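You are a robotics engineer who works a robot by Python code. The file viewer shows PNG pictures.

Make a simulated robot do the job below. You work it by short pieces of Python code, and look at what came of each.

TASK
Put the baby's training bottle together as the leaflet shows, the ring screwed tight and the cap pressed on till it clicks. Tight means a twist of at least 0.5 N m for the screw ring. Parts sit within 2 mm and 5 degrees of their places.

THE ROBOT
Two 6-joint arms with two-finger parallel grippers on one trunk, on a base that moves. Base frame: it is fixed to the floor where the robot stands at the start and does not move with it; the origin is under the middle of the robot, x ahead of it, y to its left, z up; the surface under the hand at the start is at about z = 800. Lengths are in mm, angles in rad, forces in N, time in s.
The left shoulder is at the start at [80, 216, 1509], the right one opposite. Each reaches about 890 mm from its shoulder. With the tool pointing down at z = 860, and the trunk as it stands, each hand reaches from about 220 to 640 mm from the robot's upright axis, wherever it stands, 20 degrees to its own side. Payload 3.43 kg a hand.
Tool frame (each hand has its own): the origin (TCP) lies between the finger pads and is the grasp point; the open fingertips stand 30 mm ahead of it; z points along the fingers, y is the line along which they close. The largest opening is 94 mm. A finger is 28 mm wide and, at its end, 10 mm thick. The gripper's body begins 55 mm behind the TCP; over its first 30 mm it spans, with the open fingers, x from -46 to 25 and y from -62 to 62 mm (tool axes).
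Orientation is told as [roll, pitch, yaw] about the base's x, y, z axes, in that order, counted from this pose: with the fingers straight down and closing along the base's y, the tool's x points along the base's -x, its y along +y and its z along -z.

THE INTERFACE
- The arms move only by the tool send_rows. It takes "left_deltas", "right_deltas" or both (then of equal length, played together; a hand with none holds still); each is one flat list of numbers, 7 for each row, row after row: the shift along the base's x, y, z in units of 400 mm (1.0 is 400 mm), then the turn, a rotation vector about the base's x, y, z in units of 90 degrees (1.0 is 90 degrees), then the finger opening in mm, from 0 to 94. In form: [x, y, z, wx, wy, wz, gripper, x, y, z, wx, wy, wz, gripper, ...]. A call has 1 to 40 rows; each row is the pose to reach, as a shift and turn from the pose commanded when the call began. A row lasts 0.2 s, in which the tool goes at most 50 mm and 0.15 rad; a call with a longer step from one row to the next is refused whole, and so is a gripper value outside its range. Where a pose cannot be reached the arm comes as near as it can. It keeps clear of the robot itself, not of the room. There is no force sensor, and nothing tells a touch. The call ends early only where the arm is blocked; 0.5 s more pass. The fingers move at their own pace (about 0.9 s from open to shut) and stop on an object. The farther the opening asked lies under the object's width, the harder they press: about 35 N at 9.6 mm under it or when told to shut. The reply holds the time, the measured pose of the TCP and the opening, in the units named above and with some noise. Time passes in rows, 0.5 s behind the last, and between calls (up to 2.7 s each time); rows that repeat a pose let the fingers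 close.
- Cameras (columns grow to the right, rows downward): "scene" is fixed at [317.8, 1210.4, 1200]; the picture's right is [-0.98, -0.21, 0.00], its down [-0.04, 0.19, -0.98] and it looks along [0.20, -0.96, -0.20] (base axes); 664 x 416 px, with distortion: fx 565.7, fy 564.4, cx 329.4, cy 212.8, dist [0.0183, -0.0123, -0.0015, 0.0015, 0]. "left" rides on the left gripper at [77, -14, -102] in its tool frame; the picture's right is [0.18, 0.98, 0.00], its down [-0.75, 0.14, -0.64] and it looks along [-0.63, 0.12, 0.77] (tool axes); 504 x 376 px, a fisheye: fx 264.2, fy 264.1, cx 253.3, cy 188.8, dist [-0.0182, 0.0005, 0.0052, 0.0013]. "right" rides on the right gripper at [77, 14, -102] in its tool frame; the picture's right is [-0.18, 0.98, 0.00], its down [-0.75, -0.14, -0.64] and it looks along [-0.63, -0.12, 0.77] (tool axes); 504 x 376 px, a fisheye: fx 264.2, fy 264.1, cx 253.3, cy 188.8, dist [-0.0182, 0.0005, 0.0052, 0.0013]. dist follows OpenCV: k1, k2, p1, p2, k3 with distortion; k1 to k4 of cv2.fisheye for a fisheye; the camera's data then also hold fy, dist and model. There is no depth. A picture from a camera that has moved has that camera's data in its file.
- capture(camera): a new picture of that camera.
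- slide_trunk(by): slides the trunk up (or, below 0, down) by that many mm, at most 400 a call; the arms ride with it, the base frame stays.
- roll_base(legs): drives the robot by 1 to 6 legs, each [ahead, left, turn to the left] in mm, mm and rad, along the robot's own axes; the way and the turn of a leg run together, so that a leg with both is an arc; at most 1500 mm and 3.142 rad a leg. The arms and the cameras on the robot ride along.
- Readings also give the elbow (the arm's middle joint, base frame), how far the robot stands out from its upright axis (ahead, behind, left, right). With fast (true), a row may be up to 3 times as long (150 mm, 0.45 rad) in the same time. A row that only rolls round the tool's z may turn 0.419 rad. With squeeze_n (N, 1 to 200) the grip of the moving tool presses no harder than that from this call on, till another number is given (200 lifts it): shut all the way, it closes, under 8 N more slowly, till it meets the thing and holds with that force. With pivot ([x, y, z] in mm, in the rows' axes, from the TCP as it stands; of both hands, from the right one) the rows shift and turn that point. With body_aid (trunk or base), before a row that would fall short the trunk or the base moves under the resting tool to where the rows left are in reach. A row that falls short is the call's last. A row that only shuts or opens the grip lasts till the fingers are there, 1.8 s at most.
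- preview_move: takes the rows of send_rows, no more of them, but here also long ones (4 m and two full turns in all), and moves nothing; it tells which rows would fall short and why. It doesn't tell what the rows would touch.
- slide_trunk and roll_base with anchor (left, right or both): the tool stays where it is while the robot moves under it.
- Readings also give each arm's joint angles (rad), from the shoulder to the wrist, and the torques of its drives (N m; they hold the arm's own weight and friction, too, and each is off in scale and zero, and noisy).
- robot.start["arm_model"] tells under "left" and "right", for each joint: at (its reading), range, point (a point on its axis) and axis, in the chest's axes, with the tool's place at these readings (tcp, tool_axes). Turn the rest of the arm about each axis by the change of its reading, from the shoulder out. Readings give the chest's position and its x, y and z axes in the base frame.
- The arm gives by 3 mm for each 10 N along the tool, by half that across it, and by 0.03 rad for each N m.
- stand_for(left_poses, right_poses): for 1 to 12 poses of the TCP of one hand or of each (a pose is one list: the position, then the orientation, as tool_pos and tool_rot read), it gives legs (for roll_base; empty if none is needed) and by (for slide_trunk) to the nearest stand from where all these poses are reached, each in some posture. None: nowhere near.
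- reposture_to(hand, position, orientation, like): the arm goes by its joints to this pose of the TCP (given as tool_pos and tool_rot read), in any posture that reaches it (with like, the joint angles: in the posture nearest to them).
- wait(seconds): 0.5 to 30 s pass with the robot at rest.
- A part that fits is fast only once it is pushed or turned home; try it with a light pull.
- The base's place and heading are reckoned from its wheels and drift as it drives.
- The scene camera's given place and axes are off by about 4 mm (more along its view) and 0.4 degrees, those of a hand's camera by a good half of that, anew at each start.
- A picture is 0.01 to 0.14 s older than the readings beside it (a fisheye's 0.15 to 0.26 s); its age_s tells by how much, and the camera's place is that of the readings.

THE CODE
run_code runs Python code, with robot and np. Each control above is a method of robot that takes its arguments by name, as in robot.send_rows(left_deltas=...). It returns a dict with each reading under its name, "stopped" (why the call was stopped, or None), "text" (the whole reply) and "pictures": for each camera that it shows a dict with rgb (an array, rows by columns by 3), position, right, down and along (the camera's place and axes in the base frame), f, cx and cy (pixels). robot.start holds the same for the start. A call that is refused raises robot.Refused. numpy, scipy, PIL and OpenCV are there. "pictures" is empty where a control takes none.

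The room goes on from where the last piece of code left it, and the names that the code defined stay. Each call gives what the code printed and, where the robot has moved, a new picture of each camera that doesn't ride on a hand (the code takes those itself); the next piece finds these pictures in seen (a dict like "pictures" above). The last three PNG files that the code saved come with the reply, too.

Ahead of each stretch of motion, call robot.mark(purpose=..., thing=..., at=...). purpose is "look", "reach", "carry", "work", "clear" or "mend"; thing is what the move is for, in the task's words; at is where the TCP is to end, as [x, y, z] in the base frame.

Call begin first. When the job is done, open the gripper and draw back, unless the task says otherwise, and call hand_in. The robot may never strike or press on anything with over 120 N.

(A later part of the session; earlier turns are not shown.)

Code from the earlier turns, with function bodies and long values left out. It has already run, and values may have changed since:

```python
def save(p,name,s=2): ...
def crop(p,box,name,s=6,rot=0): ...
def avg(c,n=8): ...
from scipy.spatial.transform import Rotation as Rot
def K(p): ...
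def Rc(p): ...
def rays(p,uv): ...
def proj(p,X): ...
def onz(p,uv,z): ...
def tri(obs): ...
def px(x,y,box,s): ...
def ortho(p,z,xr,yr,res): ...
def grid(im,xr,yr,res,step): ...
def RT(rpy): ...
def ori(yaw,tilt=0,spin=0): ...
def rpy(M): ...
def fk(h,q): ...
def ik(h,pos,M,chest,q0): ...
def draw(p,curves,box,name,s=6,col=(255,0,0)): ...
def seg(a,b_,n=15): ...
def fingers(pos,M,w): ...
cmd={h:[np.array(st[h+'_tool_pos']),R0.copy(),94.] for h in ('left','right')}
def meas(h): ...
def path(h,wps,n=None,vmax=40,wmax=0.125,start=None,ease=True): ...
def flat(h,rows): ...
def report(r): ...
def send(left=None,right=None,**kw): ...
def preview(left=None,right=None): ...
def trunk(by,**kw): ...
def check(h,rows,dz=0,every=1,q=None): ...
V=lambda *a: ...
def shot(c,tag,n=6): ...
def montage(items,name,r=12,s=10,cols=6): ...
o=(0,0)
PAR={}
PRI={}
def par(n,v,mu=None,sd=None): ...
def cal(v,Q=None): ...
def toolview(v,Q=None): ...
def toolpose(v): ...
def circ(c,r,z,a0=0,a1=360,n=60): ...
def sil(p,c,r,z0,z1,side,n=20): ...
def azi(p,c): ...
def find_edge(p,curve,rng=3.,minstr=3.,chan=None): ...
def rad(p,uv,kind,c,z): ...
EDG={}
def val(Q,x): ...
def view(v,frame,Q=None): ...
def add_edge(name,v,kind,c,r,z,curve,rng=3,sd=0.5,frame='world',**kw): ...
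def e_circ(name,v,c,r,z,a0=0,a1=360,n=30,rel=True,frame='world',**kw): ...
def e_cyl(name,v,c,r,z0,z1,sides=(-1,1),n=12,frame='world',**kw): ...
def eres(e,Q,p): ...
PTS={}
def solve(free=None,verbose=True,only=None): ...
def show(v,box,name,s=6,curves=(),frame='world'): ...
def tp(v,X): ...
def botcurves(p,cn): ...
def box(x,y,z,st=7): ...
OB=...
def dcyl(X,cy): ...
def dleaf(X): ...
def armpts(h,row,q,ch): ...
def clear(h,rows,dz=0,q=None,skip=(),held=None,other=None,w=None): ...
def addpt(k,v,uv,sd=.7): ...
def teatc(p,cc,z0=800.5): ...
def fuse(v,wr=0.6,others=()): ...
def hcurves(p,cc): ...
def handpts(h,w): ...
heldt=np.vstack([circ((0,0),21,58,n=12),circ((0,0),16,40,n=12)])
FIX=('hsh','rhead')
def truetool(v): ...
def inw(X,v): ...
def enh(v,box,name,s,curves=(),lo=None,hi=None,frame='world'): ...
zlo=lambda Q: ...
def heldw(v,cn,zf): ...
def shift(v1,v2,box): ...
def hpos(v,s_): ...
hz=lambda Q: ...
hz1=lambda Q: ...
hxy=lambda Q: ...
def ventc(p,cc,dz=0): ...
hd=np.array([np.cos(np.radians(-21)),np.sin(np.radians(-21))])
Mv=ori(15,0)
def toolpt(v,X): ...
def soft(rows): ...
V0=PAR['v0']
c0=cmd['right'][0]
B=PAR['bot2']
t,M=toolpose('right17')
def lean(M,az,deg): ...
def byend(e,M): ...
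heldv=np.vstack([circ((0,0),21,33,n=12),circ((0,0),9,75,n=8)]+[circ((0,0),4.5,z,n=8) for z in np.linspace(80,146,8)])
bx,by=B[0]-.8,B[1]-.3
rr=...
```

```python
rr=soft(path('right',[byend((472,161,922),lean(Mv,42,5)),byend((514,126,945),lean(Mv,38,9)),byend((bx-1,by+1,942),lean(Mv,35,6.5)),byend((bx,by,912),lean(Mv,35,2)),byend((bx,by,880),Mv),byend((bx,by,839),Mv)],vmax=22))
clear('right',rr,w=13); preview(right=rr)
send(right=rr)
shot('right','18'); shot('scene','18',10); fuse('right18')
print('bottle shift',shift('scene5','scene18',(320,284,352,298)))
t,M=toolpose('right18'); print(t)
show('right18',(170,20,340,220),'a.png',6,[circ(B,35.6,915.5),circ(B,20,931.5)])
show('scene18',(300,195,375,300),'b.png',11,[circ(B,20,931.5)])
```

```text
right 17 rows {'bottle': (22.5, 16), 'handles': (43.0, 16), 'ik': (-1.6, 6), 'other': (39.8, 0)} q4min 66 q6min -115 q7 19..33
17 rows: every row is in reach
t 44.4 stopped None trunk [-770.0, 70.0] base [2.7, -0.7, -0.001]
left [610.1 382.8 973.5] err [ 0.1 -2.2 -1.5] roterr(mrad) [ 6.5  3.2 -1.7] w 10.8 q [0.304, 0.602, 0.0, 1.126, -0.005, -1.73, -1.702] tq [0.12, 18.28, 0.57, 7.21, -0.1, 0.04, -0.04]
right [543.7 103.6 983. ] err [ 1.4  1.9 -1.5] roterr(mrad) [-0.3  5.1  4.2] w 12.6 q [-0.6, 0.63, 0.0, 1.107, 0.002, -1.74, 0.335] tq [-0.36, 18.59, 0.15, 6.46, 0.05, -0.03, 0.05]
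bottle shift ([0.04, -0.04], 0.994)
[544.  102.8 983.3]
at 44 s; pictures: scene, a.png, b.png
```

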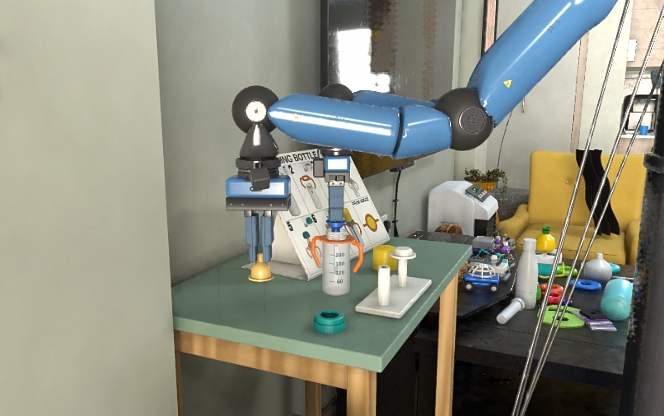

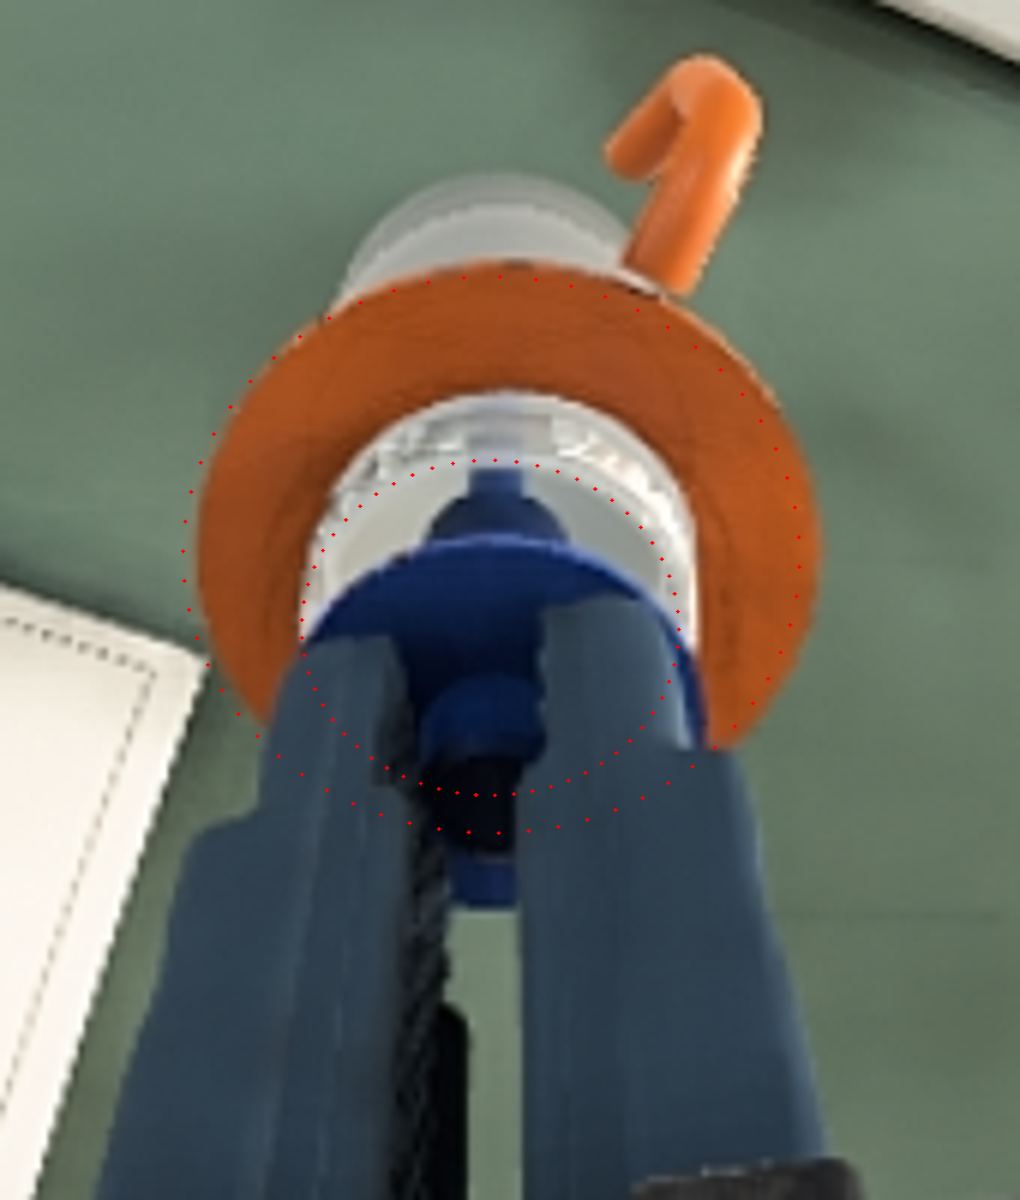

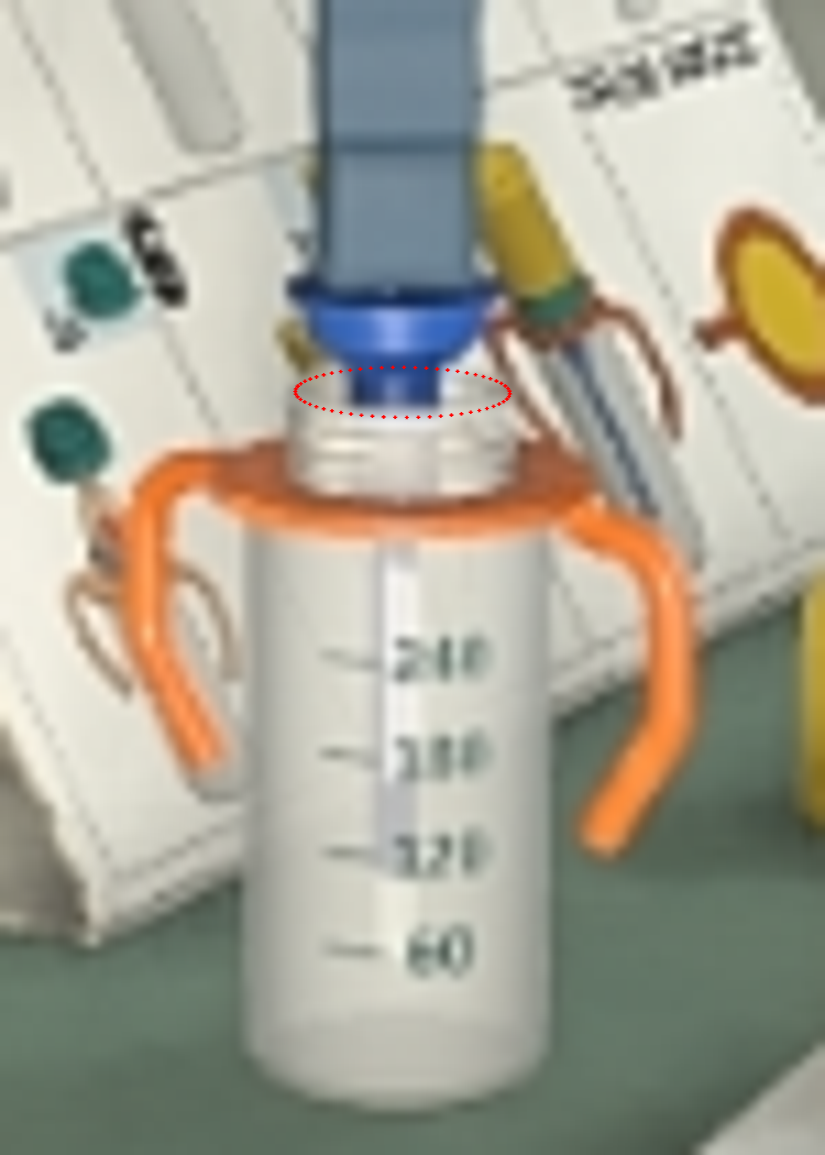

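```python
PRI['v_right18']=(np.zeros(6),V(4,4,4,1.3,1.3,1.3))
par('vT',[-1,0]); par('vTz',[32.3],sd=[.7])
TV=toolview('right18'); a=azi(TV,(0,0))
e_circ('vT_n','right18','vT','rvf',lambda Q:Q['vTz'][0]+1.3,-42,42,14,rng=3,frame='tool',chan=(-1,0,1))
e_circ('vT_f','right18','vT','rvf','vTz',172,188,5,rng=3,frame='tool',chan=(-1,0,1))
e_circ('vT_s','right18','vT','rvf','vTz',60,85,5,rng=3,frame='tool',chan=(-1,0,1))
e_circ('vT_s2','right18','vT','rvf','vTz',-85,-60,5,rng=3,frame='tool',chan=(-1,0,1))
R18=cal('right18'); a=azi(R18,B); cg=B+V(-1.7,1.4)
add_edge('h1r18a','right18','circ','h1','rh','zh1b',circ(cg,35.6,915.3,a+55,a+120,14),rng=2.5,chan=(1,0,-1))
add_edge('h1r18b','right18','circ','h1','rh','zh1b',circ(cg,35.6,915.3,a-125,a-55,14),rng=2.5,chan=(1,0,-1))
add_edge('h1r18c','right18','circ','h1','rh',lambda Q:Q['zh1b'][0]-3.7,circ(cg,35.6,911.6,a-15,a+40,12),rng=2.5,chan=(1,0,-1))
add_edge('h1r18d','right18','circ','h1','rhi','zh1b',circ(cg,22,915.3,a-55,a+55,14),rng=2.5,chan=(1,0,-1))
add_edge('b2botr18','right18','circ','bot2','rbb','zt',circ(cg,27.4,800.8,a-40,a+55,12),rng=2.5,sd=1)
addpt('BL','right18',px(211,657,(170,20),6),.7)
vxy=lambda Q:heldw('right18','vT','vTz')(Q)[:2]
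zz=heldw('right18','vT','vTz')(PAR)[2]
e_cyl('vs18','scene18',vxy,'rvt',930,936,n=3,rng=1.5,chan=(-1,0,1),sd=.3)
e_circ('vs18l','scene18',vxy,'rvf',lambda Q:heldw('right18','vT','vTz')(Q)[2],75,105,3,rng=1.5,chan=(-1,0,1))
for s_ in (-1,1): e_cyl('h1s_%d'%s_,'scene18',(lambda s_:lambda Q:Q['h1']+s_*Q['hx'][0]*hd)(s_),'hr',880,896,n=5,rng=1.5,chan=(1,0,-1))
PTS['sf18']=('scene18','world',toolpt('right18',(0,16.3,29.5)),px(402,293,(300,195),11),.5)
show('right18',(170,20,340,220),'a.png',6); show('scene18',(300,195,375,300),'b.png',11)
solve(free=[n for n in PAR if n not in FIX],verbose=False)
print({k:PAR[k].round(1).tolist() for k in ('c_scene','c_right','v_right18','v_right14','vT','vTz','h1','zh1b','bot2','hb')})
for k in EDG:
    if '18' in k or k.startswith(('vT','h1')): e=EDG[k]; r_=eres(e,PAR,view(e['v'],e['frame'])); print(k,len(r_),'%.2f %.2f'%(np.median(r_),r_.std()),end='; ')
print('\nflange',heldw('right18','vT','vTz')(PAR))
```

```text
{'c_scene': [-8.5, -3.9, -5.7, -2.0, -3.2, 2.7], 'c_right': [-2.9, 2.4, -1.9, 0.8, 0.2, 3.6], 'v_right18': [-1.6, 1.3, 0.0, -1.2, -0.1, 0.7], 'v_right14': [1.0, -9.6, 11.0, 0.3, 2.2, -1.0], 'vT': [0.0, -0.4], 'vTz': [32.0], 'h1': [542.8, 102.9], 'zh1b': [915.8], 'bot2': [543.1, 102.1], 'hb': [931.0]}
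h1r14 12 0.12 0.54; vT_n 14 0.24 0.54; vT_f 5 -0.06 0.06; vT_s 5 -0.05 0.29; vT_s2 5 0.32 0.53; h1r18a 14 -0.04 0.12; h1r18b 14 0.07 0.15; h1r18c 12 -0.00 0.20; h1r18d 14 -0.15 0.07; b2botr18 12 0.20 0.18; vs18-1 3 -0.11 0.39; vs181 3 -0.16 0.19; vs18l 3 -0.00 0.29; h1s_-1-1 5 0.04 0.06; h1s_-11 5 0.14 0.08; h1s_1-1 5 0.29 0.08; h1s_11 5 0.20 0.05; 
flange [544.6 101.5 950.9]
at 44 s; pictures: a.png, b.png
```

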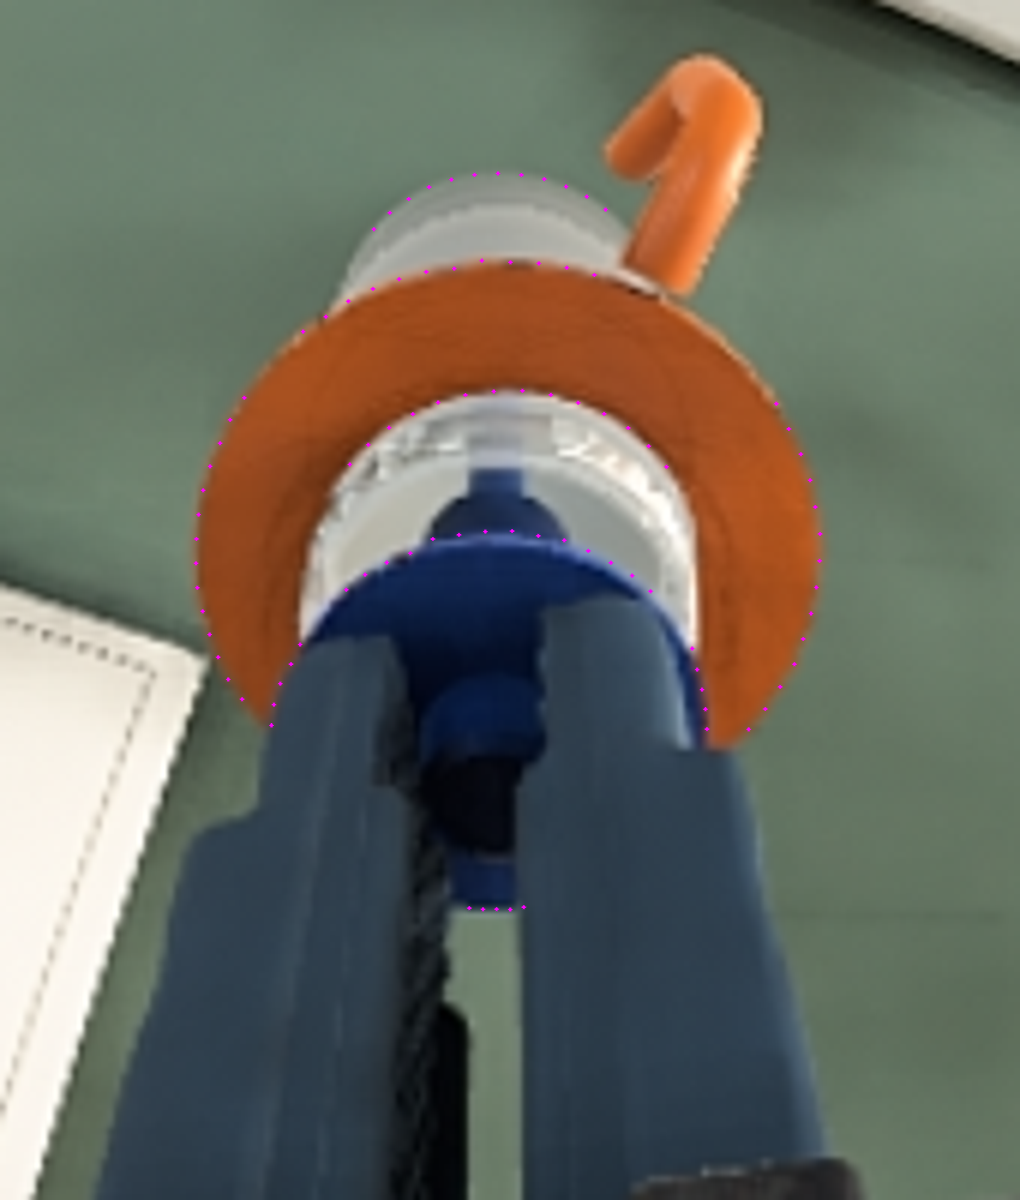

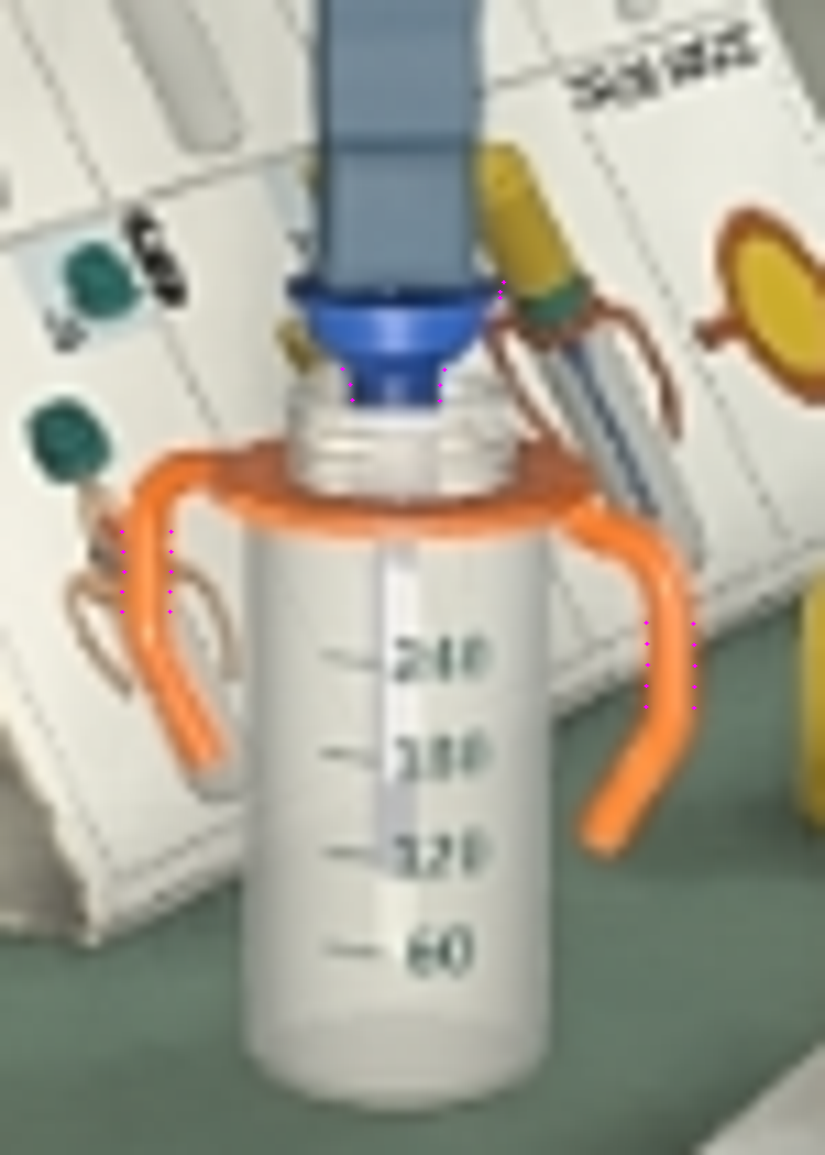

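```python
c0=cmd['right'][0]; d=V(-1.5,.6,0)
rr=[[c0+d*f_+V(0,0,z),Mv,6] for f_,z in ((.7,-2),(1,-6),(1,-10),(1,-13.5),(1,-16),(1,-17.8),(1,-18.3))]
send(right=rr)
shot('right','19'); shot('scene','19',10); fuse('right19')
print('bottle shift',shift('scene5','scene19',(320,284,352,298)),shift('scene18','scene19',(305,240,325,270)))
t,M=toolpose('right19'); print(t)
show('right19',(170,20,340,220),'a.png',6,[])
show('scene19',(300,195,375,300),'b.png',11,[circ(B,20.6,933)])
```

```text
t 46.0 stopped None trunk [-770.0, 70.0] base [2.7, -0.7, -0.001]
left [610.  382.8 973.6] err [ 0.  -2.2 -1.4] roterr(mrad) [ 6.5  3.2 -1.7] w 10.8 q [0.304, 0.602, 0.0, 1.126, -0.005, -1.73, -1.702] tq [0.43, 17.84, 0.67, 6.51, -0.11, 0.07, -0.09]
right [542.6 102.3 965. ] err [ 1.8 -0.  -1.2] roterr(mrad) [ 0.3 -1.   4.2] w 12.6 q [-0.604, 0.621, 0.0, 1.068, 0.0, -1.689, 0.339] tq [-0.67, 16.75, 0.21, 5.33, 0.08, -0.14, 0.07]
bottle shift ([-0.03, 0.21], 0.987) ([0.08, 0.03], 0.987)
[542.5 102.2 965.5]
at 46 s; pictures: scene, a.png, b.png
```

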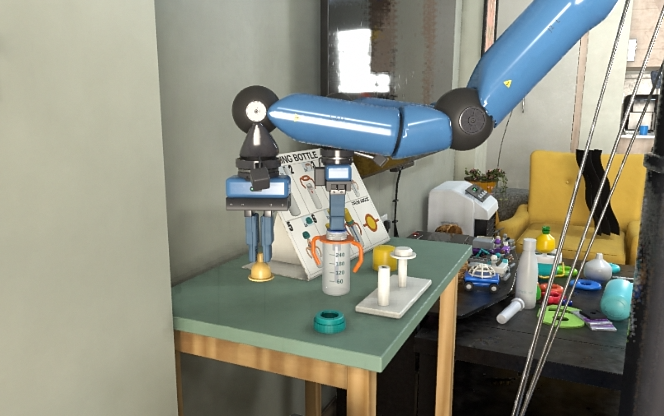

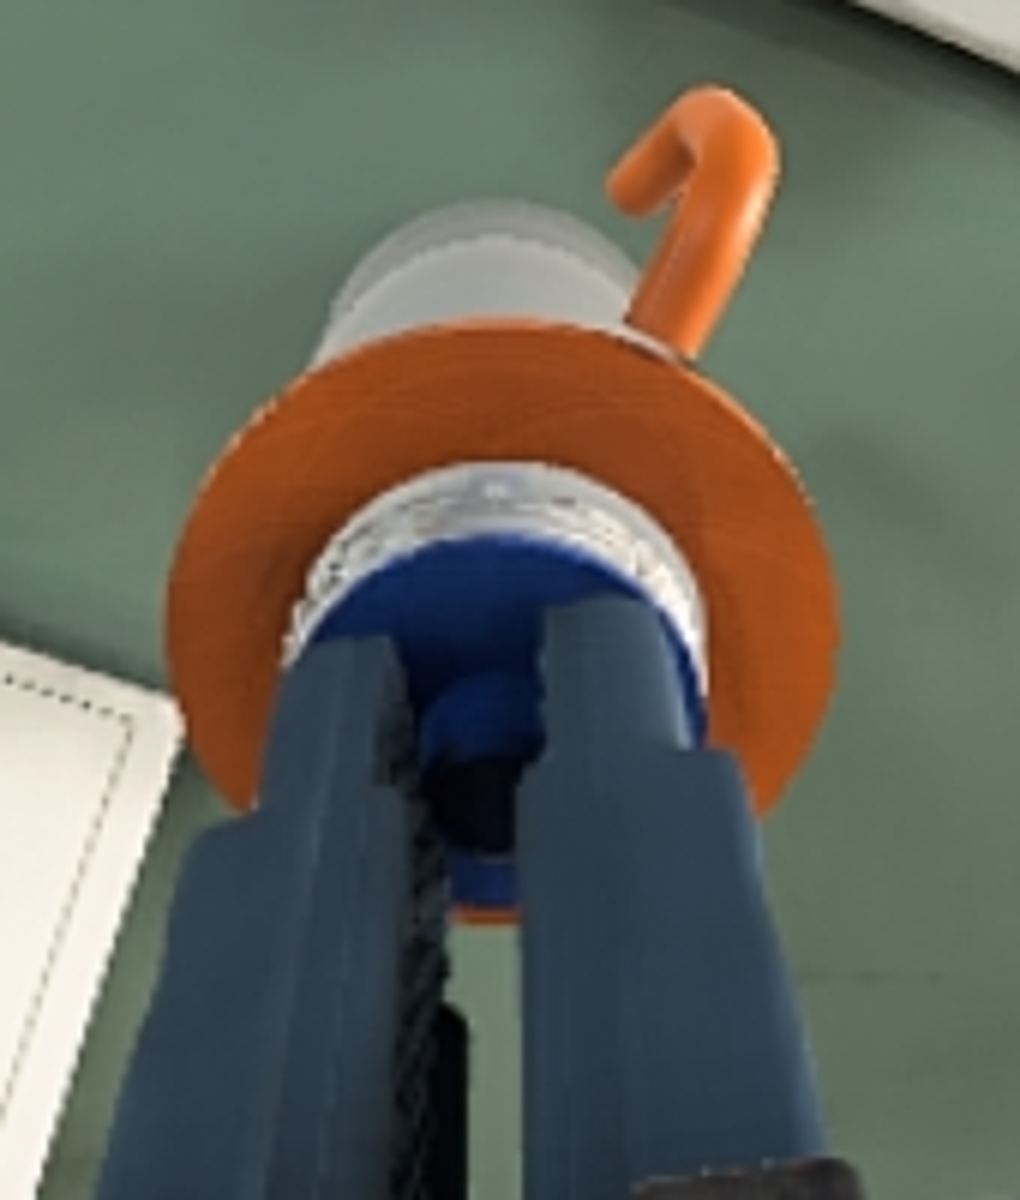

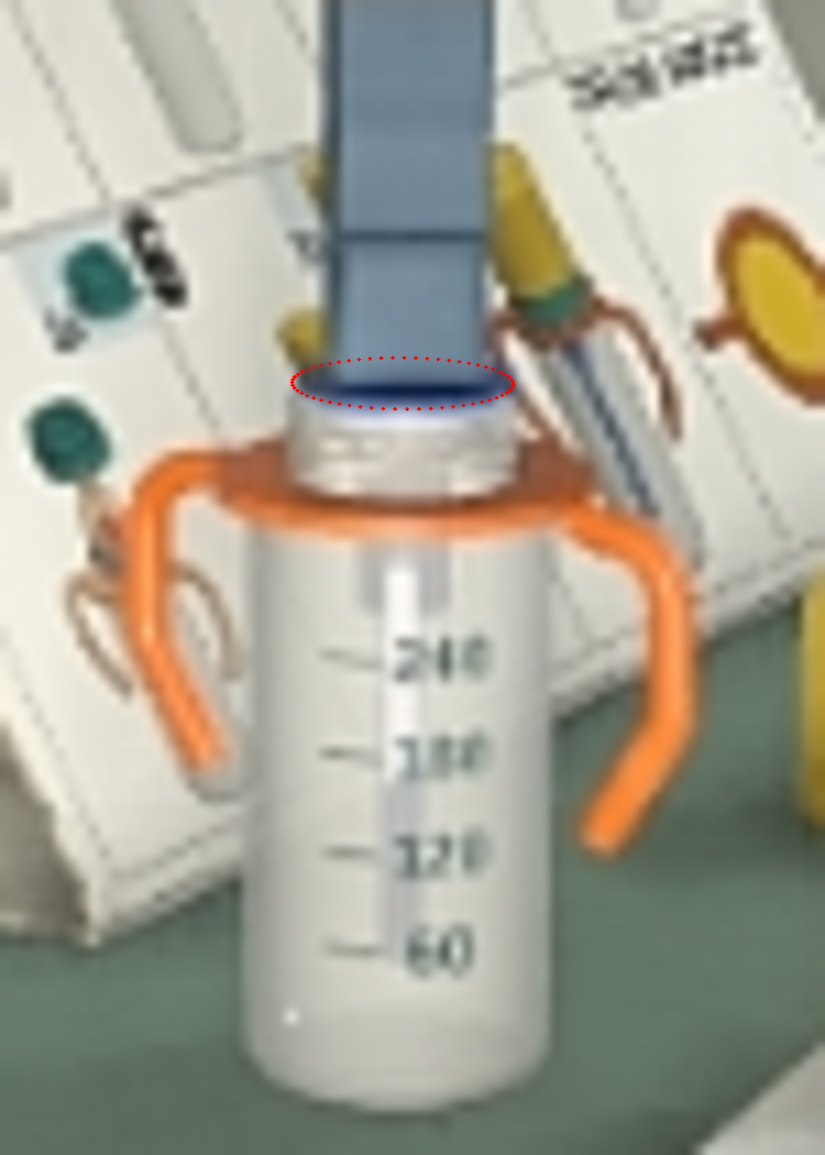

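```python
B=PAR['bot2']; H1=PAR['h1']
OB['vent']=[(*V0,12,800,886)]
OB['bottle']=[(*B,30,800,912),(*B,22,912,934),(*B,36,912,916),(*B,7,934,946)]
OB['handles']=[(*(H1+s_*r_*hd),4.3,z0,z1) for s_ in (-1,1) for r_,z0,z1 in ((58,868,908),(54,862,910),(50,855,865),(44,846.5,858),(43,905,915),(49,905,914))]
OB['rack']=[(x,y,45,800,809) for x,y in [V(434,186)+f_*V(-25.5,-113) for f_ in np.linspace(0,1.2,7)]]
OB['cap']=[(*PAR['cap0'],29,800,851)]
Mhold=ori(69,66,180); Ghold=V(B[0],B[1],825.5)-16*Mhold[:,2]; preh=Ghold-48*Mhold[:,2]
c0=cmd['right'][0]; op=[[c0,Mv,32]]
def orit(yaw,az,tilt): return lean(ori(yaw,0),az,tilt)
print(np.abs(orit(-111,69,66)-Mhold).max())
wps=[(c0+V(0,0,24),Mv,34),(V(532,62,985),orit(-25,69,14),50),(V(520,35,940),orit(-72,69,38),66),(V(519,40,885),orit(-101,69,58),74),(preh,Mhold,74)]
rr=soft(path('right',wps,start=op[0],vmax=32,wmax=.135))
q=clear('right',rr); check('right',rr,every=3); preview(right=op+rr)
clear('right',path('right',[(Ghold,Mhold,72)],start=[preh,Mhold,74],vmax=12),q=q)
```

```text
1.1102230246251565e-16
right 30 rows {'bottle': (4.3, 21), 'hpost': (36.6, 25), 'cap': (1.3, 29), 'handles': (21.8, 29), 'rack': (33.3, 29), 'leaf': (46.6, 29), 'table': (26.0, 29), 'ik': (-0.0, 29)} q4min 57 q6min -102 q7 20..94
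0 [540.8 102.3 972.2] e0.0 q [-35.  35.   0.  64.  -0. -99.  20.] elb [ 278.  -79. 1163.] wr [ 541.  102. 1177.]
3 [540.   97.7 989.8] e0.0 q [ -34.   34.    0.   69.    1. -102.   23.] elb [ 275.  -84. 1159.] wr [ 539.   93. 1195.]
6 [535.9  77.8 987.8] e0.0 q [ -31.   29.    0.   78.    5. -101.   39.] elb [ 258. -109. 1138.] wr [ 529.   53. 1191.]
9 [531.5  60.5 984.4] e0.0 q [-28.  23.   0.  86.  10. -97.  57.] elb [ 235. -134. 1118.] wr [ 512.   11. 1182.]
12 [526.8  48.5 974.5] e0.0 q [-25.  17.   0.  90.  15. -91.  72.] elb [ 211. -155. 1103.] wr [ 496.  -24. 1164.]
15 [522.3  38.7 957.8] e0.0 q [-21.  13.   0.  92.  22. -83.  82.] elb [ 189. -173. 1092.] wr [ 484.  -57. 1135.]
18 [519.9  35.  938.6] e0.0 q [-18.   9.   0.  90.  30. -74.  89.] elb [ 171. -185. 1086.] wr [ 474.  -85. 1099.]
21 [519.3  36.5 915.7] e0.0 q [-16.   7.   0.  84.  41. -65.  94.] elb [ 159. -193. 1083.] wr [ 465. -106. 1053.]
24 [519.   39.8 886.7] e0.0 q [-14.   7.   0.  74.  57. -56.  91.] elb [ 158. -196. 1082.] wr [ 457. -122.  997.]
27 [521.8  46.8 854.4] e0.0 q [-13.  10.   0.  59.  75. -51.  81.] elb [ 179. -192. 1088.] wr [ 455. -127.  940.]
29 [522.2  47.5 851.5] e0.0 q [-13.  11.   0.  57.  76. -51.  80.] elb [ 182. -191. 1089.] wr [ 455. -127.  935.]
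31 rows: every row is in reach
right 6 rows {'bottle': (6.0, 5), 'hpost': (34.7, 3), 'cap': (3.2, 0), 'handles': (3.8, 5), 'rack': (27.2, 5), 'leaf': (39.1, 5), 'table': (6.5, 5), 'ik': (-0.0, 5)} q4min 40 q6min -51 q7 70..80
at 46 s; pictures: scene
```

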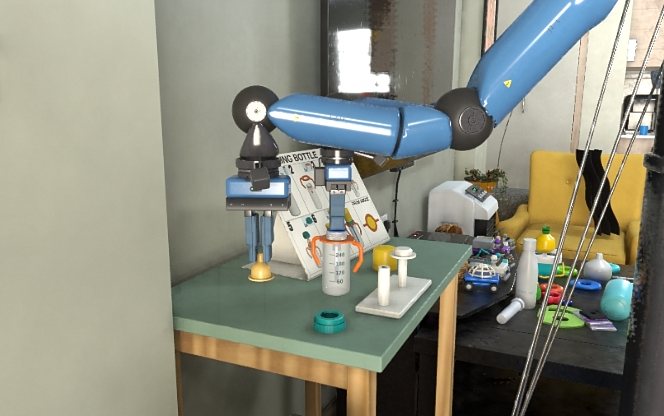

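```python
preh=Ghold-33*Mhold[:,2]
wps=[(c0+V(0,0,24),Mv,34),(V(530,58,985),orit(-25,69,14),50),(V(516,27,942),orit(-72,69,38),70),(V(520,42,892),orit(-101,69,57),76),(preh+V(0,0,14),orit(-109,69,64),76),(preh,Mhold,74)]
rr=soft(path('right',wps,start=op[0],vmax=32,wmax=.14))
Mte=ori(-10,0)
rl_=soft(path('left',[(V(580,250,1025),ori(-48,0),6),(V(B[0]+3,B[1]+12,1024),ori(-14,0),6),(V(B[0],B[1]+2,1015),Mte,6)],vmax=32))
rl=[cmd['left']]*(len(rr)-len(rl_))+rl_
q=clear('right',rr,other=rl); clear('right',rr[4:]); clear('left',rl,held=heldt,other=rr,w=11); preview(left=rl,right=rr); print(len(rl_))
clear('right',path('right',[(Ghold,Mhold,72)],start=[preh,Mhold,74],vmax=8),q=q)
```

```text
right 29 rows {'bottle': (8.4, 0), 'hpost': (36.0, 27), 'cap': (13.9, 26), 'handles': (7.4, 25), 'rack': (32.0, 28), 'leaf': (43.3, 28), 'table': (19.9, 28), 'ik': (-0.0, 28)} q4min 53 q6min -102 q7 20..95
right 25 rows {'bottle': (8.8, 24), 'hpost': (36.0, 23), 'cap': (13.9, 22), 'handles': (7.4, 21), 'rack': (32.0, 24), 'leaf': (43.3, 24), 'table': (19.9, 24), 'ik': (-0.0, 24)} q4min 53 q6min -102 q7 28..95
left 29 rows {'bottle': (16.3, 28), 'handles': (45.7, 28), 'ik': (-7.9, 25)} q4min 66 q6min -115 q7 -98..4
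29 rows: every row is in reach
14
right 6 rows {'bottle': (6.0, 5), 'hpost': (34.8, 5), 'cap': (13.0, 2), 'handles': (3.8, 5), 'rack': (27.2, 5), 'leaf': (39.1, 5), 'table': (6.5, 5), 'ik': (-0.0, 5)} q4min 40 q6min -49 q7 70..77
at 46 s; pictures: scene
```

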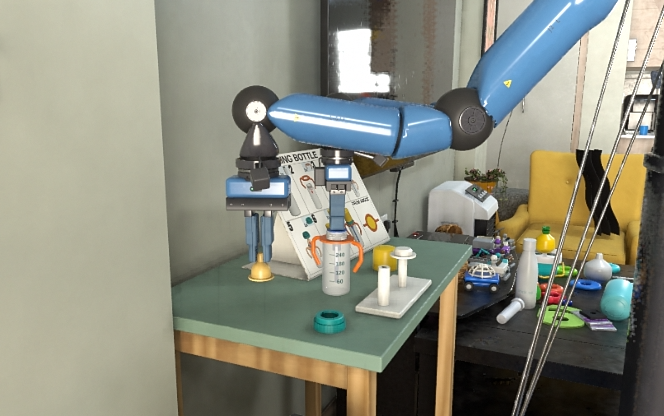

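```python
hb_=V(np.cos(np.radians(69)),np.sin(np.radians(69)),0)
wps=[(c0+V(0,0,24),Mv,34),(V(530,58,985),orit(-25,69,14),50),(V(516,27,942),orit(-72,69,38),70),(V(519,40,892),orit(-101,69,57),76),(preh+V(0,0,14)-3*hb_,orit(-109,69,64),76),(preh,Mhold,74)]
rr=soft(path('right',wps,start=op[0],vmax=32,wmax=.14))
Mte=ori(-10,0)
rl_=soft(path('left',[(V(578,250,1015),lean(ori(-48,0),0,2),6),(V(B[0]-1,B[1]+22,1022),lean(ori(-16,0),-12,5),6),(V(B[0]-1.5,B[1]+2.5,1009),lean(Mte,-14,1.5),6)],vmax=32))
rl=[cmd['left']]*(len(rr)-len(rl_))+rl_
q=clear('right',rr,other=rl); clear('left',rl,held=heldt,other=rr,w=11); preview(left=rl,right=rr)
```

```text
right 29 rows {'bottle': (8.4, 0), 'hpost': (36.0, 27), 'cap': (13.2, 26), 'handles': (8.1, 28), 'rack': (32.0, 28), 'leaf': (43.3, 28), 'table': (19.9, 28), 'ik': (-0.0, 28)} q4min 53 q6min -102 q7 20..95
left 29 rows {'bottle': (11.8, 26), 'handles': (39.8, 28), 'ik': (-0.0, 28)} q4min 66 q6min -114 q7 -98..4
29 rows: every row is in reach
at 46 s; pictures: scene
```

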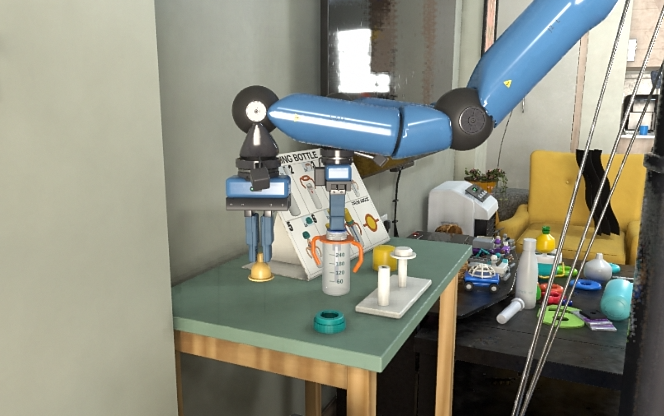

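```python
robot.mark(purpose='clear',thing='vent',at=list(c0+V(0,0,24)))
send(right=op)
robot.mark(purpose='reach',thing='bottle (to hold it), teat brought over it',at=list(Ghold))
send(left=rl,right=rr)
for c_ in ('scene','left','right'): shot(c_,'20',8)
fuse('left20'); fuse('right20')
print('bottle shift',shift('scene18','scene20',(305,240,325,270)))
show('right20',(0,0,504,376),'a.png',3,botcurves(cal('right20'),'bot2')[:3]+[circ(H1,35.6,912)])
show('left20',(150,20,360,240),'b.png',5,[circ(H1,35.6,915.8),circ(B,20.6,933)])
show('scene20',(290,190,400,310),'c.png',9,[circ(B,20.6,933)])
```

```text
t 46.8 stopped None trunk [-770.0, 70.0] base [2.7, -0.7, -0.001]
left [610.3 382.8 973.4] err [ 0.3 -2.2 -1.6] roterr(mrad) [ 6.5  3.2 -1.7] w 10.8 q [0.304, 0.602, 0.0, 1.127, -0.005, -1.73, -1.702] tq [0.22, 18.2, -0.15, 7.61, -0.04, -0.03, -0.11]
right [541.8 103.5 964.1] err [ 1.   1.2 -2.1] roterr(mrad) [0.  0.  4.2] w 32.4 q [-0.604, 0.621, 0.0, 1.065, 0.0, -1.686, 0.339] tq [-0.24, 18.89, 0.39, 6.16, 0.01, 0.06, 0.0]
t 53.4 stopped None trunk [-770.0, 70.0] base [2.7, -0.7, -0.001]
left [ 543.   103.2 1008.2] err [ 1.4 -1.4 -0.8] roterr(mrad) [-1.6  3.4 -0.5] w 10.8 q [-0.237, 0.37, 0.0, 1.618, 0.002, -1.963, 0.063] tq [0.5, 14.49, 0.72, 6.07, 0.0, 0.12, -0.08]
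right [526.1  60.6 842.5] err [-1.   0.3 -2.9] roterr(mrad) [ 3.  -0.7 -3.8] w 74.5 q [-0.26, 0.248, 0.0, 0.866, 1.405, -0.848, 1.312] tq [-0.44, 12.34, 0.13, 5.62, 0.8, -0.25, 0.05]
bottle shift ([-0.1, -0.16], 0.871)
at 53 s; pictures: scene, a.png, b.png, c.png
```

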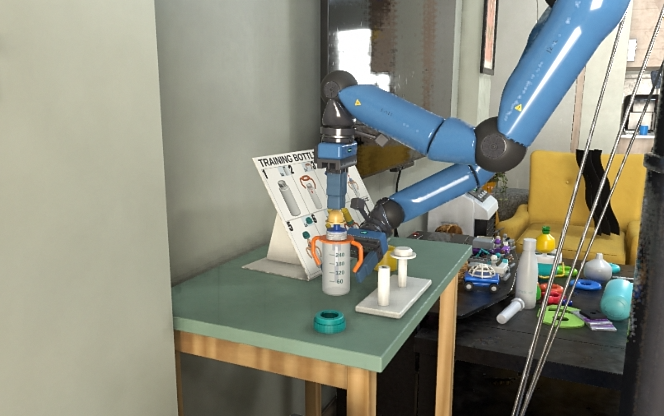

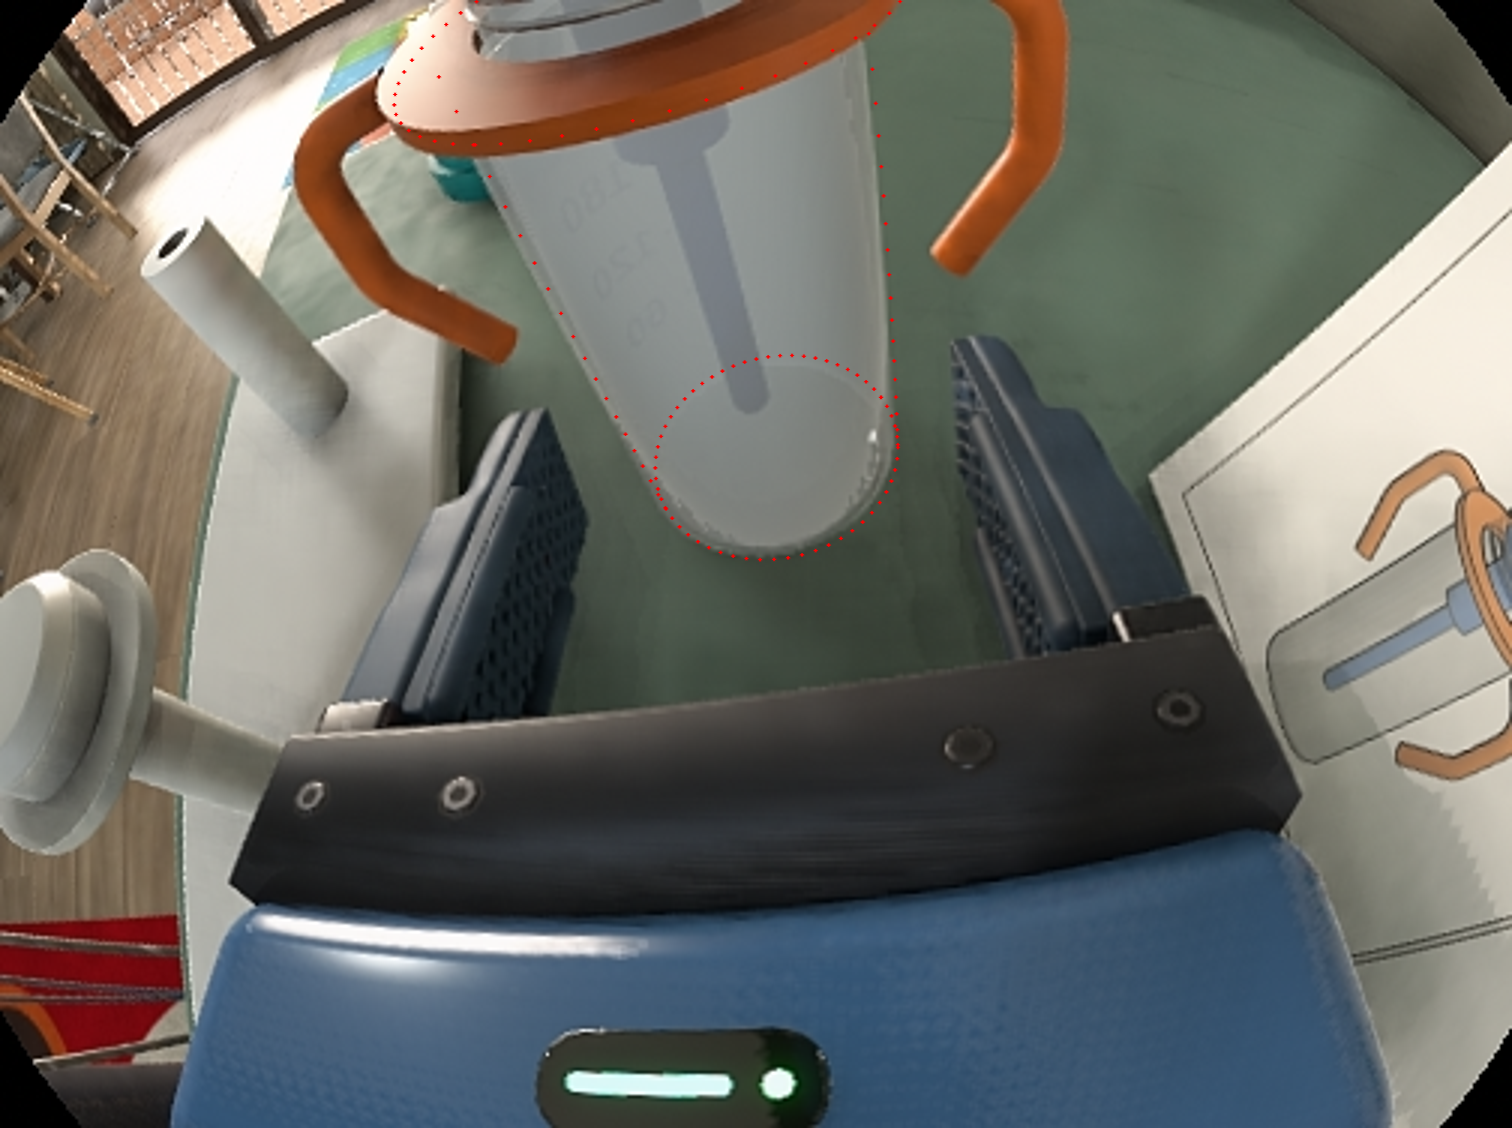

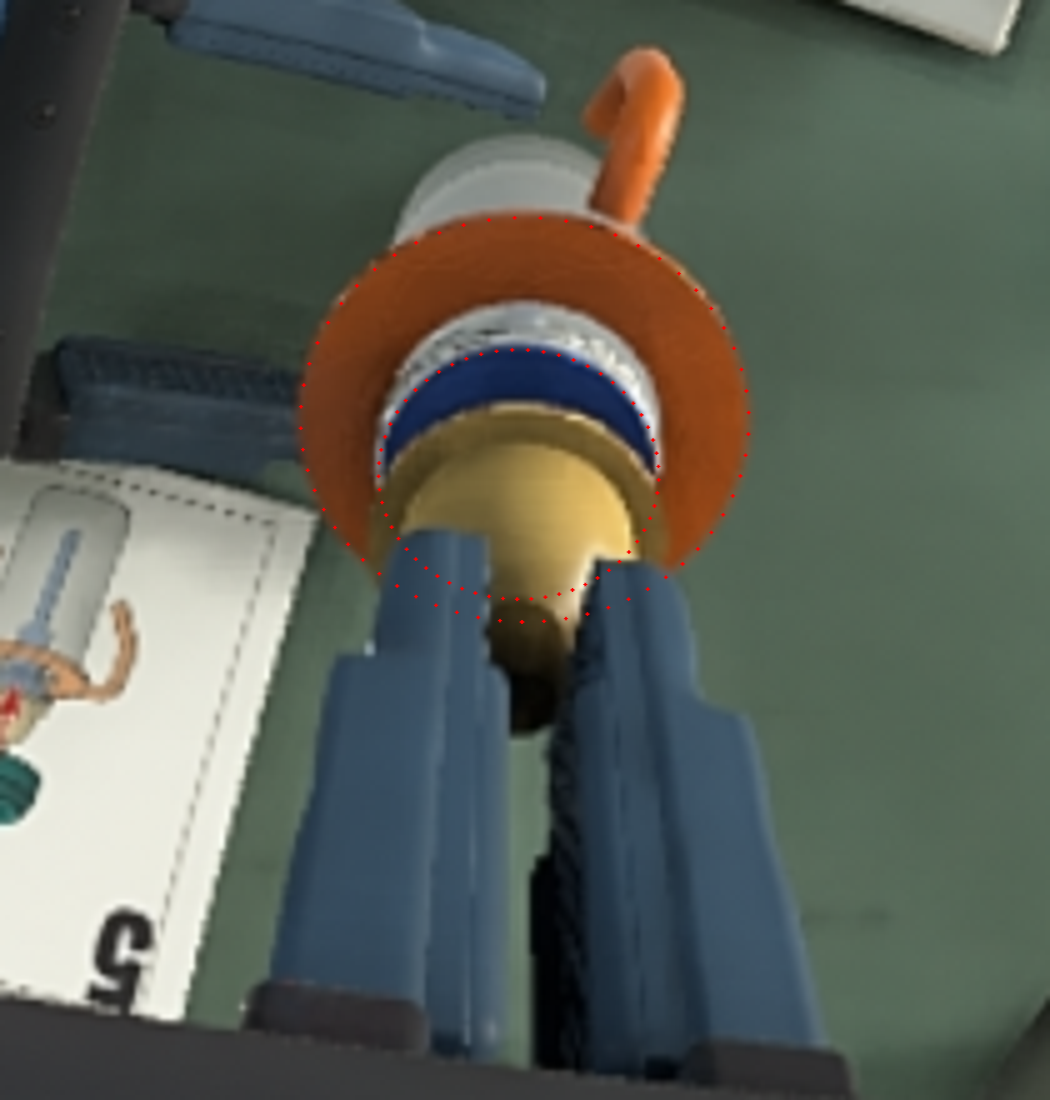

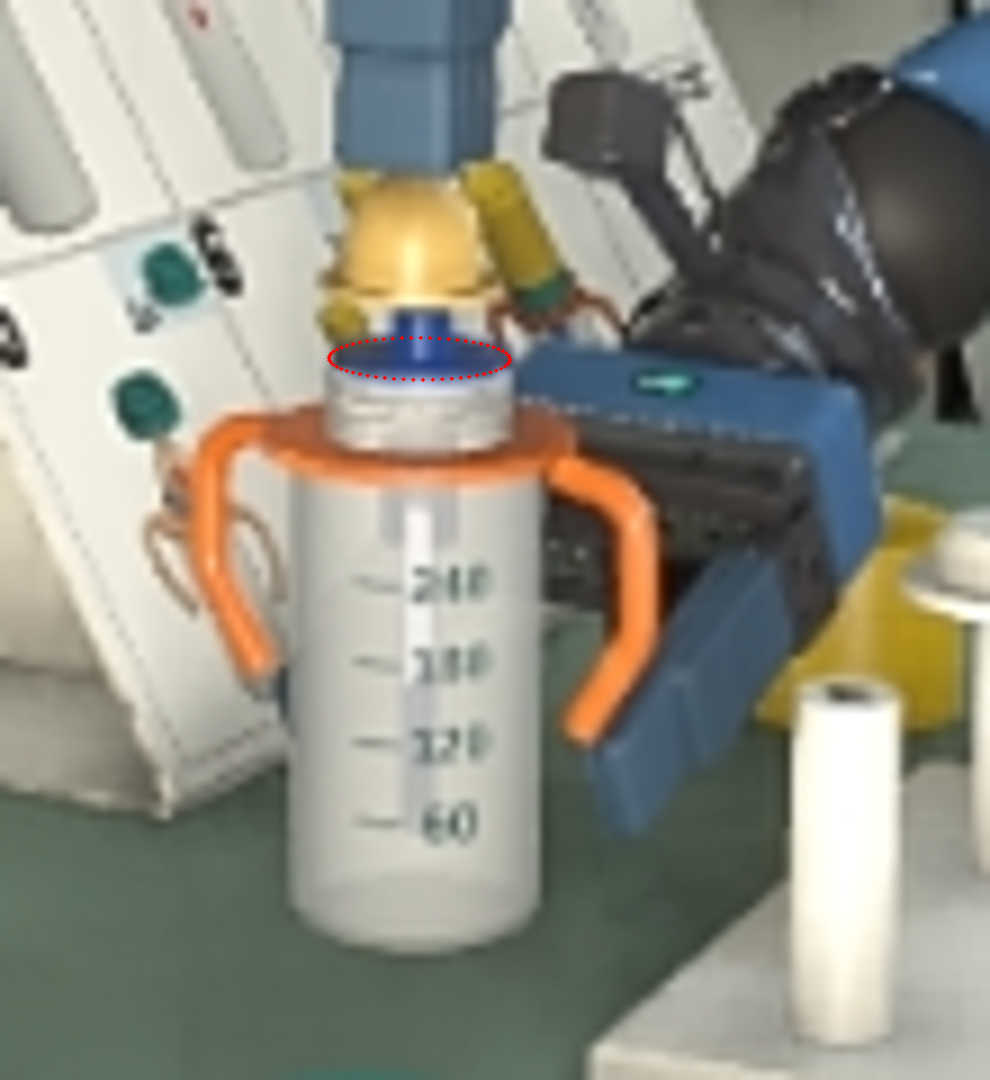

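```python
for v in ('left20','right20'): PRI['v_'+v]=(np.zeros(6),V(2.5,2.5,2.5,1.1,1.1,1.1))
R20=cal('right20'); L20=cal('left20'); S20=cal('scene20')
e_cyl('b2r20','right20','bot2','rb',812,885,rng=4,n=14)
e_circ('b2botr20','right20','bot2','rbb','zt',-60,60,12,rng=3,sd=1.2)
zlo1=lambda Q:Q['zh1b'][0]-3.8
e_circ('h1r20','right20','h1','rh',zlo1,-55,35,20,rng=6,chan=(1,0,-1))
addpt('BL','right20',px(1149,477,o,3),.7); addpt('BL','left20',px(321,512,(150,20),5),.7)
e_circ('h1l20a','left20','h1','rh','zh1b',55,125,14,chan=(1,0,-1)); e_circ('h1l20b','left20','h1','rh','zh1b',-125,-55,14,chan=(1,0,-1)); e_circ('h1l20c','left20','h1','rh',zlo1,-10,45,12,chan=(1,0,-1))
e_circ('h1l20d','left20','h1','rhi','zh1b',-55,55,14,chan=(1,0,-1),rng=2)
par('v1',B); par('zv1',[932.],sd=[1.])
e_circ('v1l20','left20','v1','rvf','zv1',-70,70,20,rng=2,chan=(-1,0,1)); e_cyl('v1s20','scene20','v1','rvs',937,941,n=3,rng=1.5,chan=(-1,0,1),sd=.3)
par('tT',[0,0]); par('tTz',[57.5],sd=[.7])
e_circ('tT_n','left20','tT','rtf','tTz',-55,55,18,rng=2.5,frame='tool',chan=(1,0,-1))
e_circ('tT_8','left14','tT','rtf',lambda Q:Q['tTz'][0]-1,-95,95,30,rng=2.5,frame='tool')
for nm,u1,u2 in (('tipL',px(578,738,(290,190),9),px(505,347,o,3)),('tipR',px(264,673,(290,190),9),px(948,265,o,3))):
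    X=tri([(S20,u1),(R20,u2)])[0]; par('p_'+nm,X); addpt(nm,'scene20',u1,.7); addpt(nm,'right20',u2,1.5)
show('right20',(80,0,380,200),'a.png',4); show('left20',(190,20,320,160),'b.png',8)
solve(free=[n for n in PAR if n not in FIX],verbose=False)
def info(keys,*subs):
    print({k:PAR[k].round(1).tolist() for k in keys})
    for k in EDG:
        if any(s_ in k for s_ in subs): e=EDG[k]; r_=eres(e,PAR,view(e['v'],e['frame'])); print(k,len(r_),'%.2f %.2f'%(np.median(r_),r_.std()),end='; ')
    print()
info(('c_scene','c_right','c_left','v_right20','v_left20','tT','tTz','h1','zh1b','bot2','v1','zv1','p_tipL','p_tipR'),'20','tT')
t,M=truetool('right20'); print('right tool',t,'axis point in tool',M.T@(V(*PAR['bot2'],825.5)-t),'tips',M.T@(PAR['p_tipL']-t),M.T@(PAR['p_tipR']-t))
print('teat',heldw('left20','tT','tTz')(PAR))
```

```text
{'c_scene': [-8.3, -3.8, -5.6, -2.1, -3.0, 2.8], 'c_right': [-4.1, 1.9, -1.6, 0.9, -0.1, 3.3], 'c_left': [-1.7, 1.1, 0.1, -0.6, -1.5, -3.4], 'v_right20': [-1.6, -0.4, 0.5, 0.8, -0.7, -0.7], 'v_left20': [-0.4, 0.6, -0.0, 0.0, 0.0, -0.0], 'tT': [0.3, -0.1], 'tTz': [57.6], 'h1': [542.8, 102.9], 'zh1b': [915.7], 'bot2': [543.1, 102.1], 'v1': [542.9, 102.3], 'zv1': [931.6], 'p_tipL': [501.9, 119.0, 850.6], 'p_tipR': [582.1, 88.2, 851.0]}
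b2r20-1 14 0.23 1.21; b2r201 14 0.13 0.52; b2botr20 11 0.44 1.83; h1r20 20 0.02 0.09; h1l20a 14 0.01 0.12; h1l20b 14 0.02 0.17; h1l20c 12 -0.16 0.12; h1l20d 14 -0.02 0.08; v1l20 19 0.06 0.37; v1s20-1 3 0.23 0.12; v1s201 3 0.07 0.08; tT_n 18 -0.07 0.17; tT_8 30 0.12 0.60; 
right tool [527.9  59.8 844.4] axis point in tool [ 0.9 -1.1 48.8] tips [ 24.2 -45.7  39.4] [24.7 40.2 39.4]
teat [543.8 102.4 950.8]
at 53 s; pictures: a.png, b.png
```

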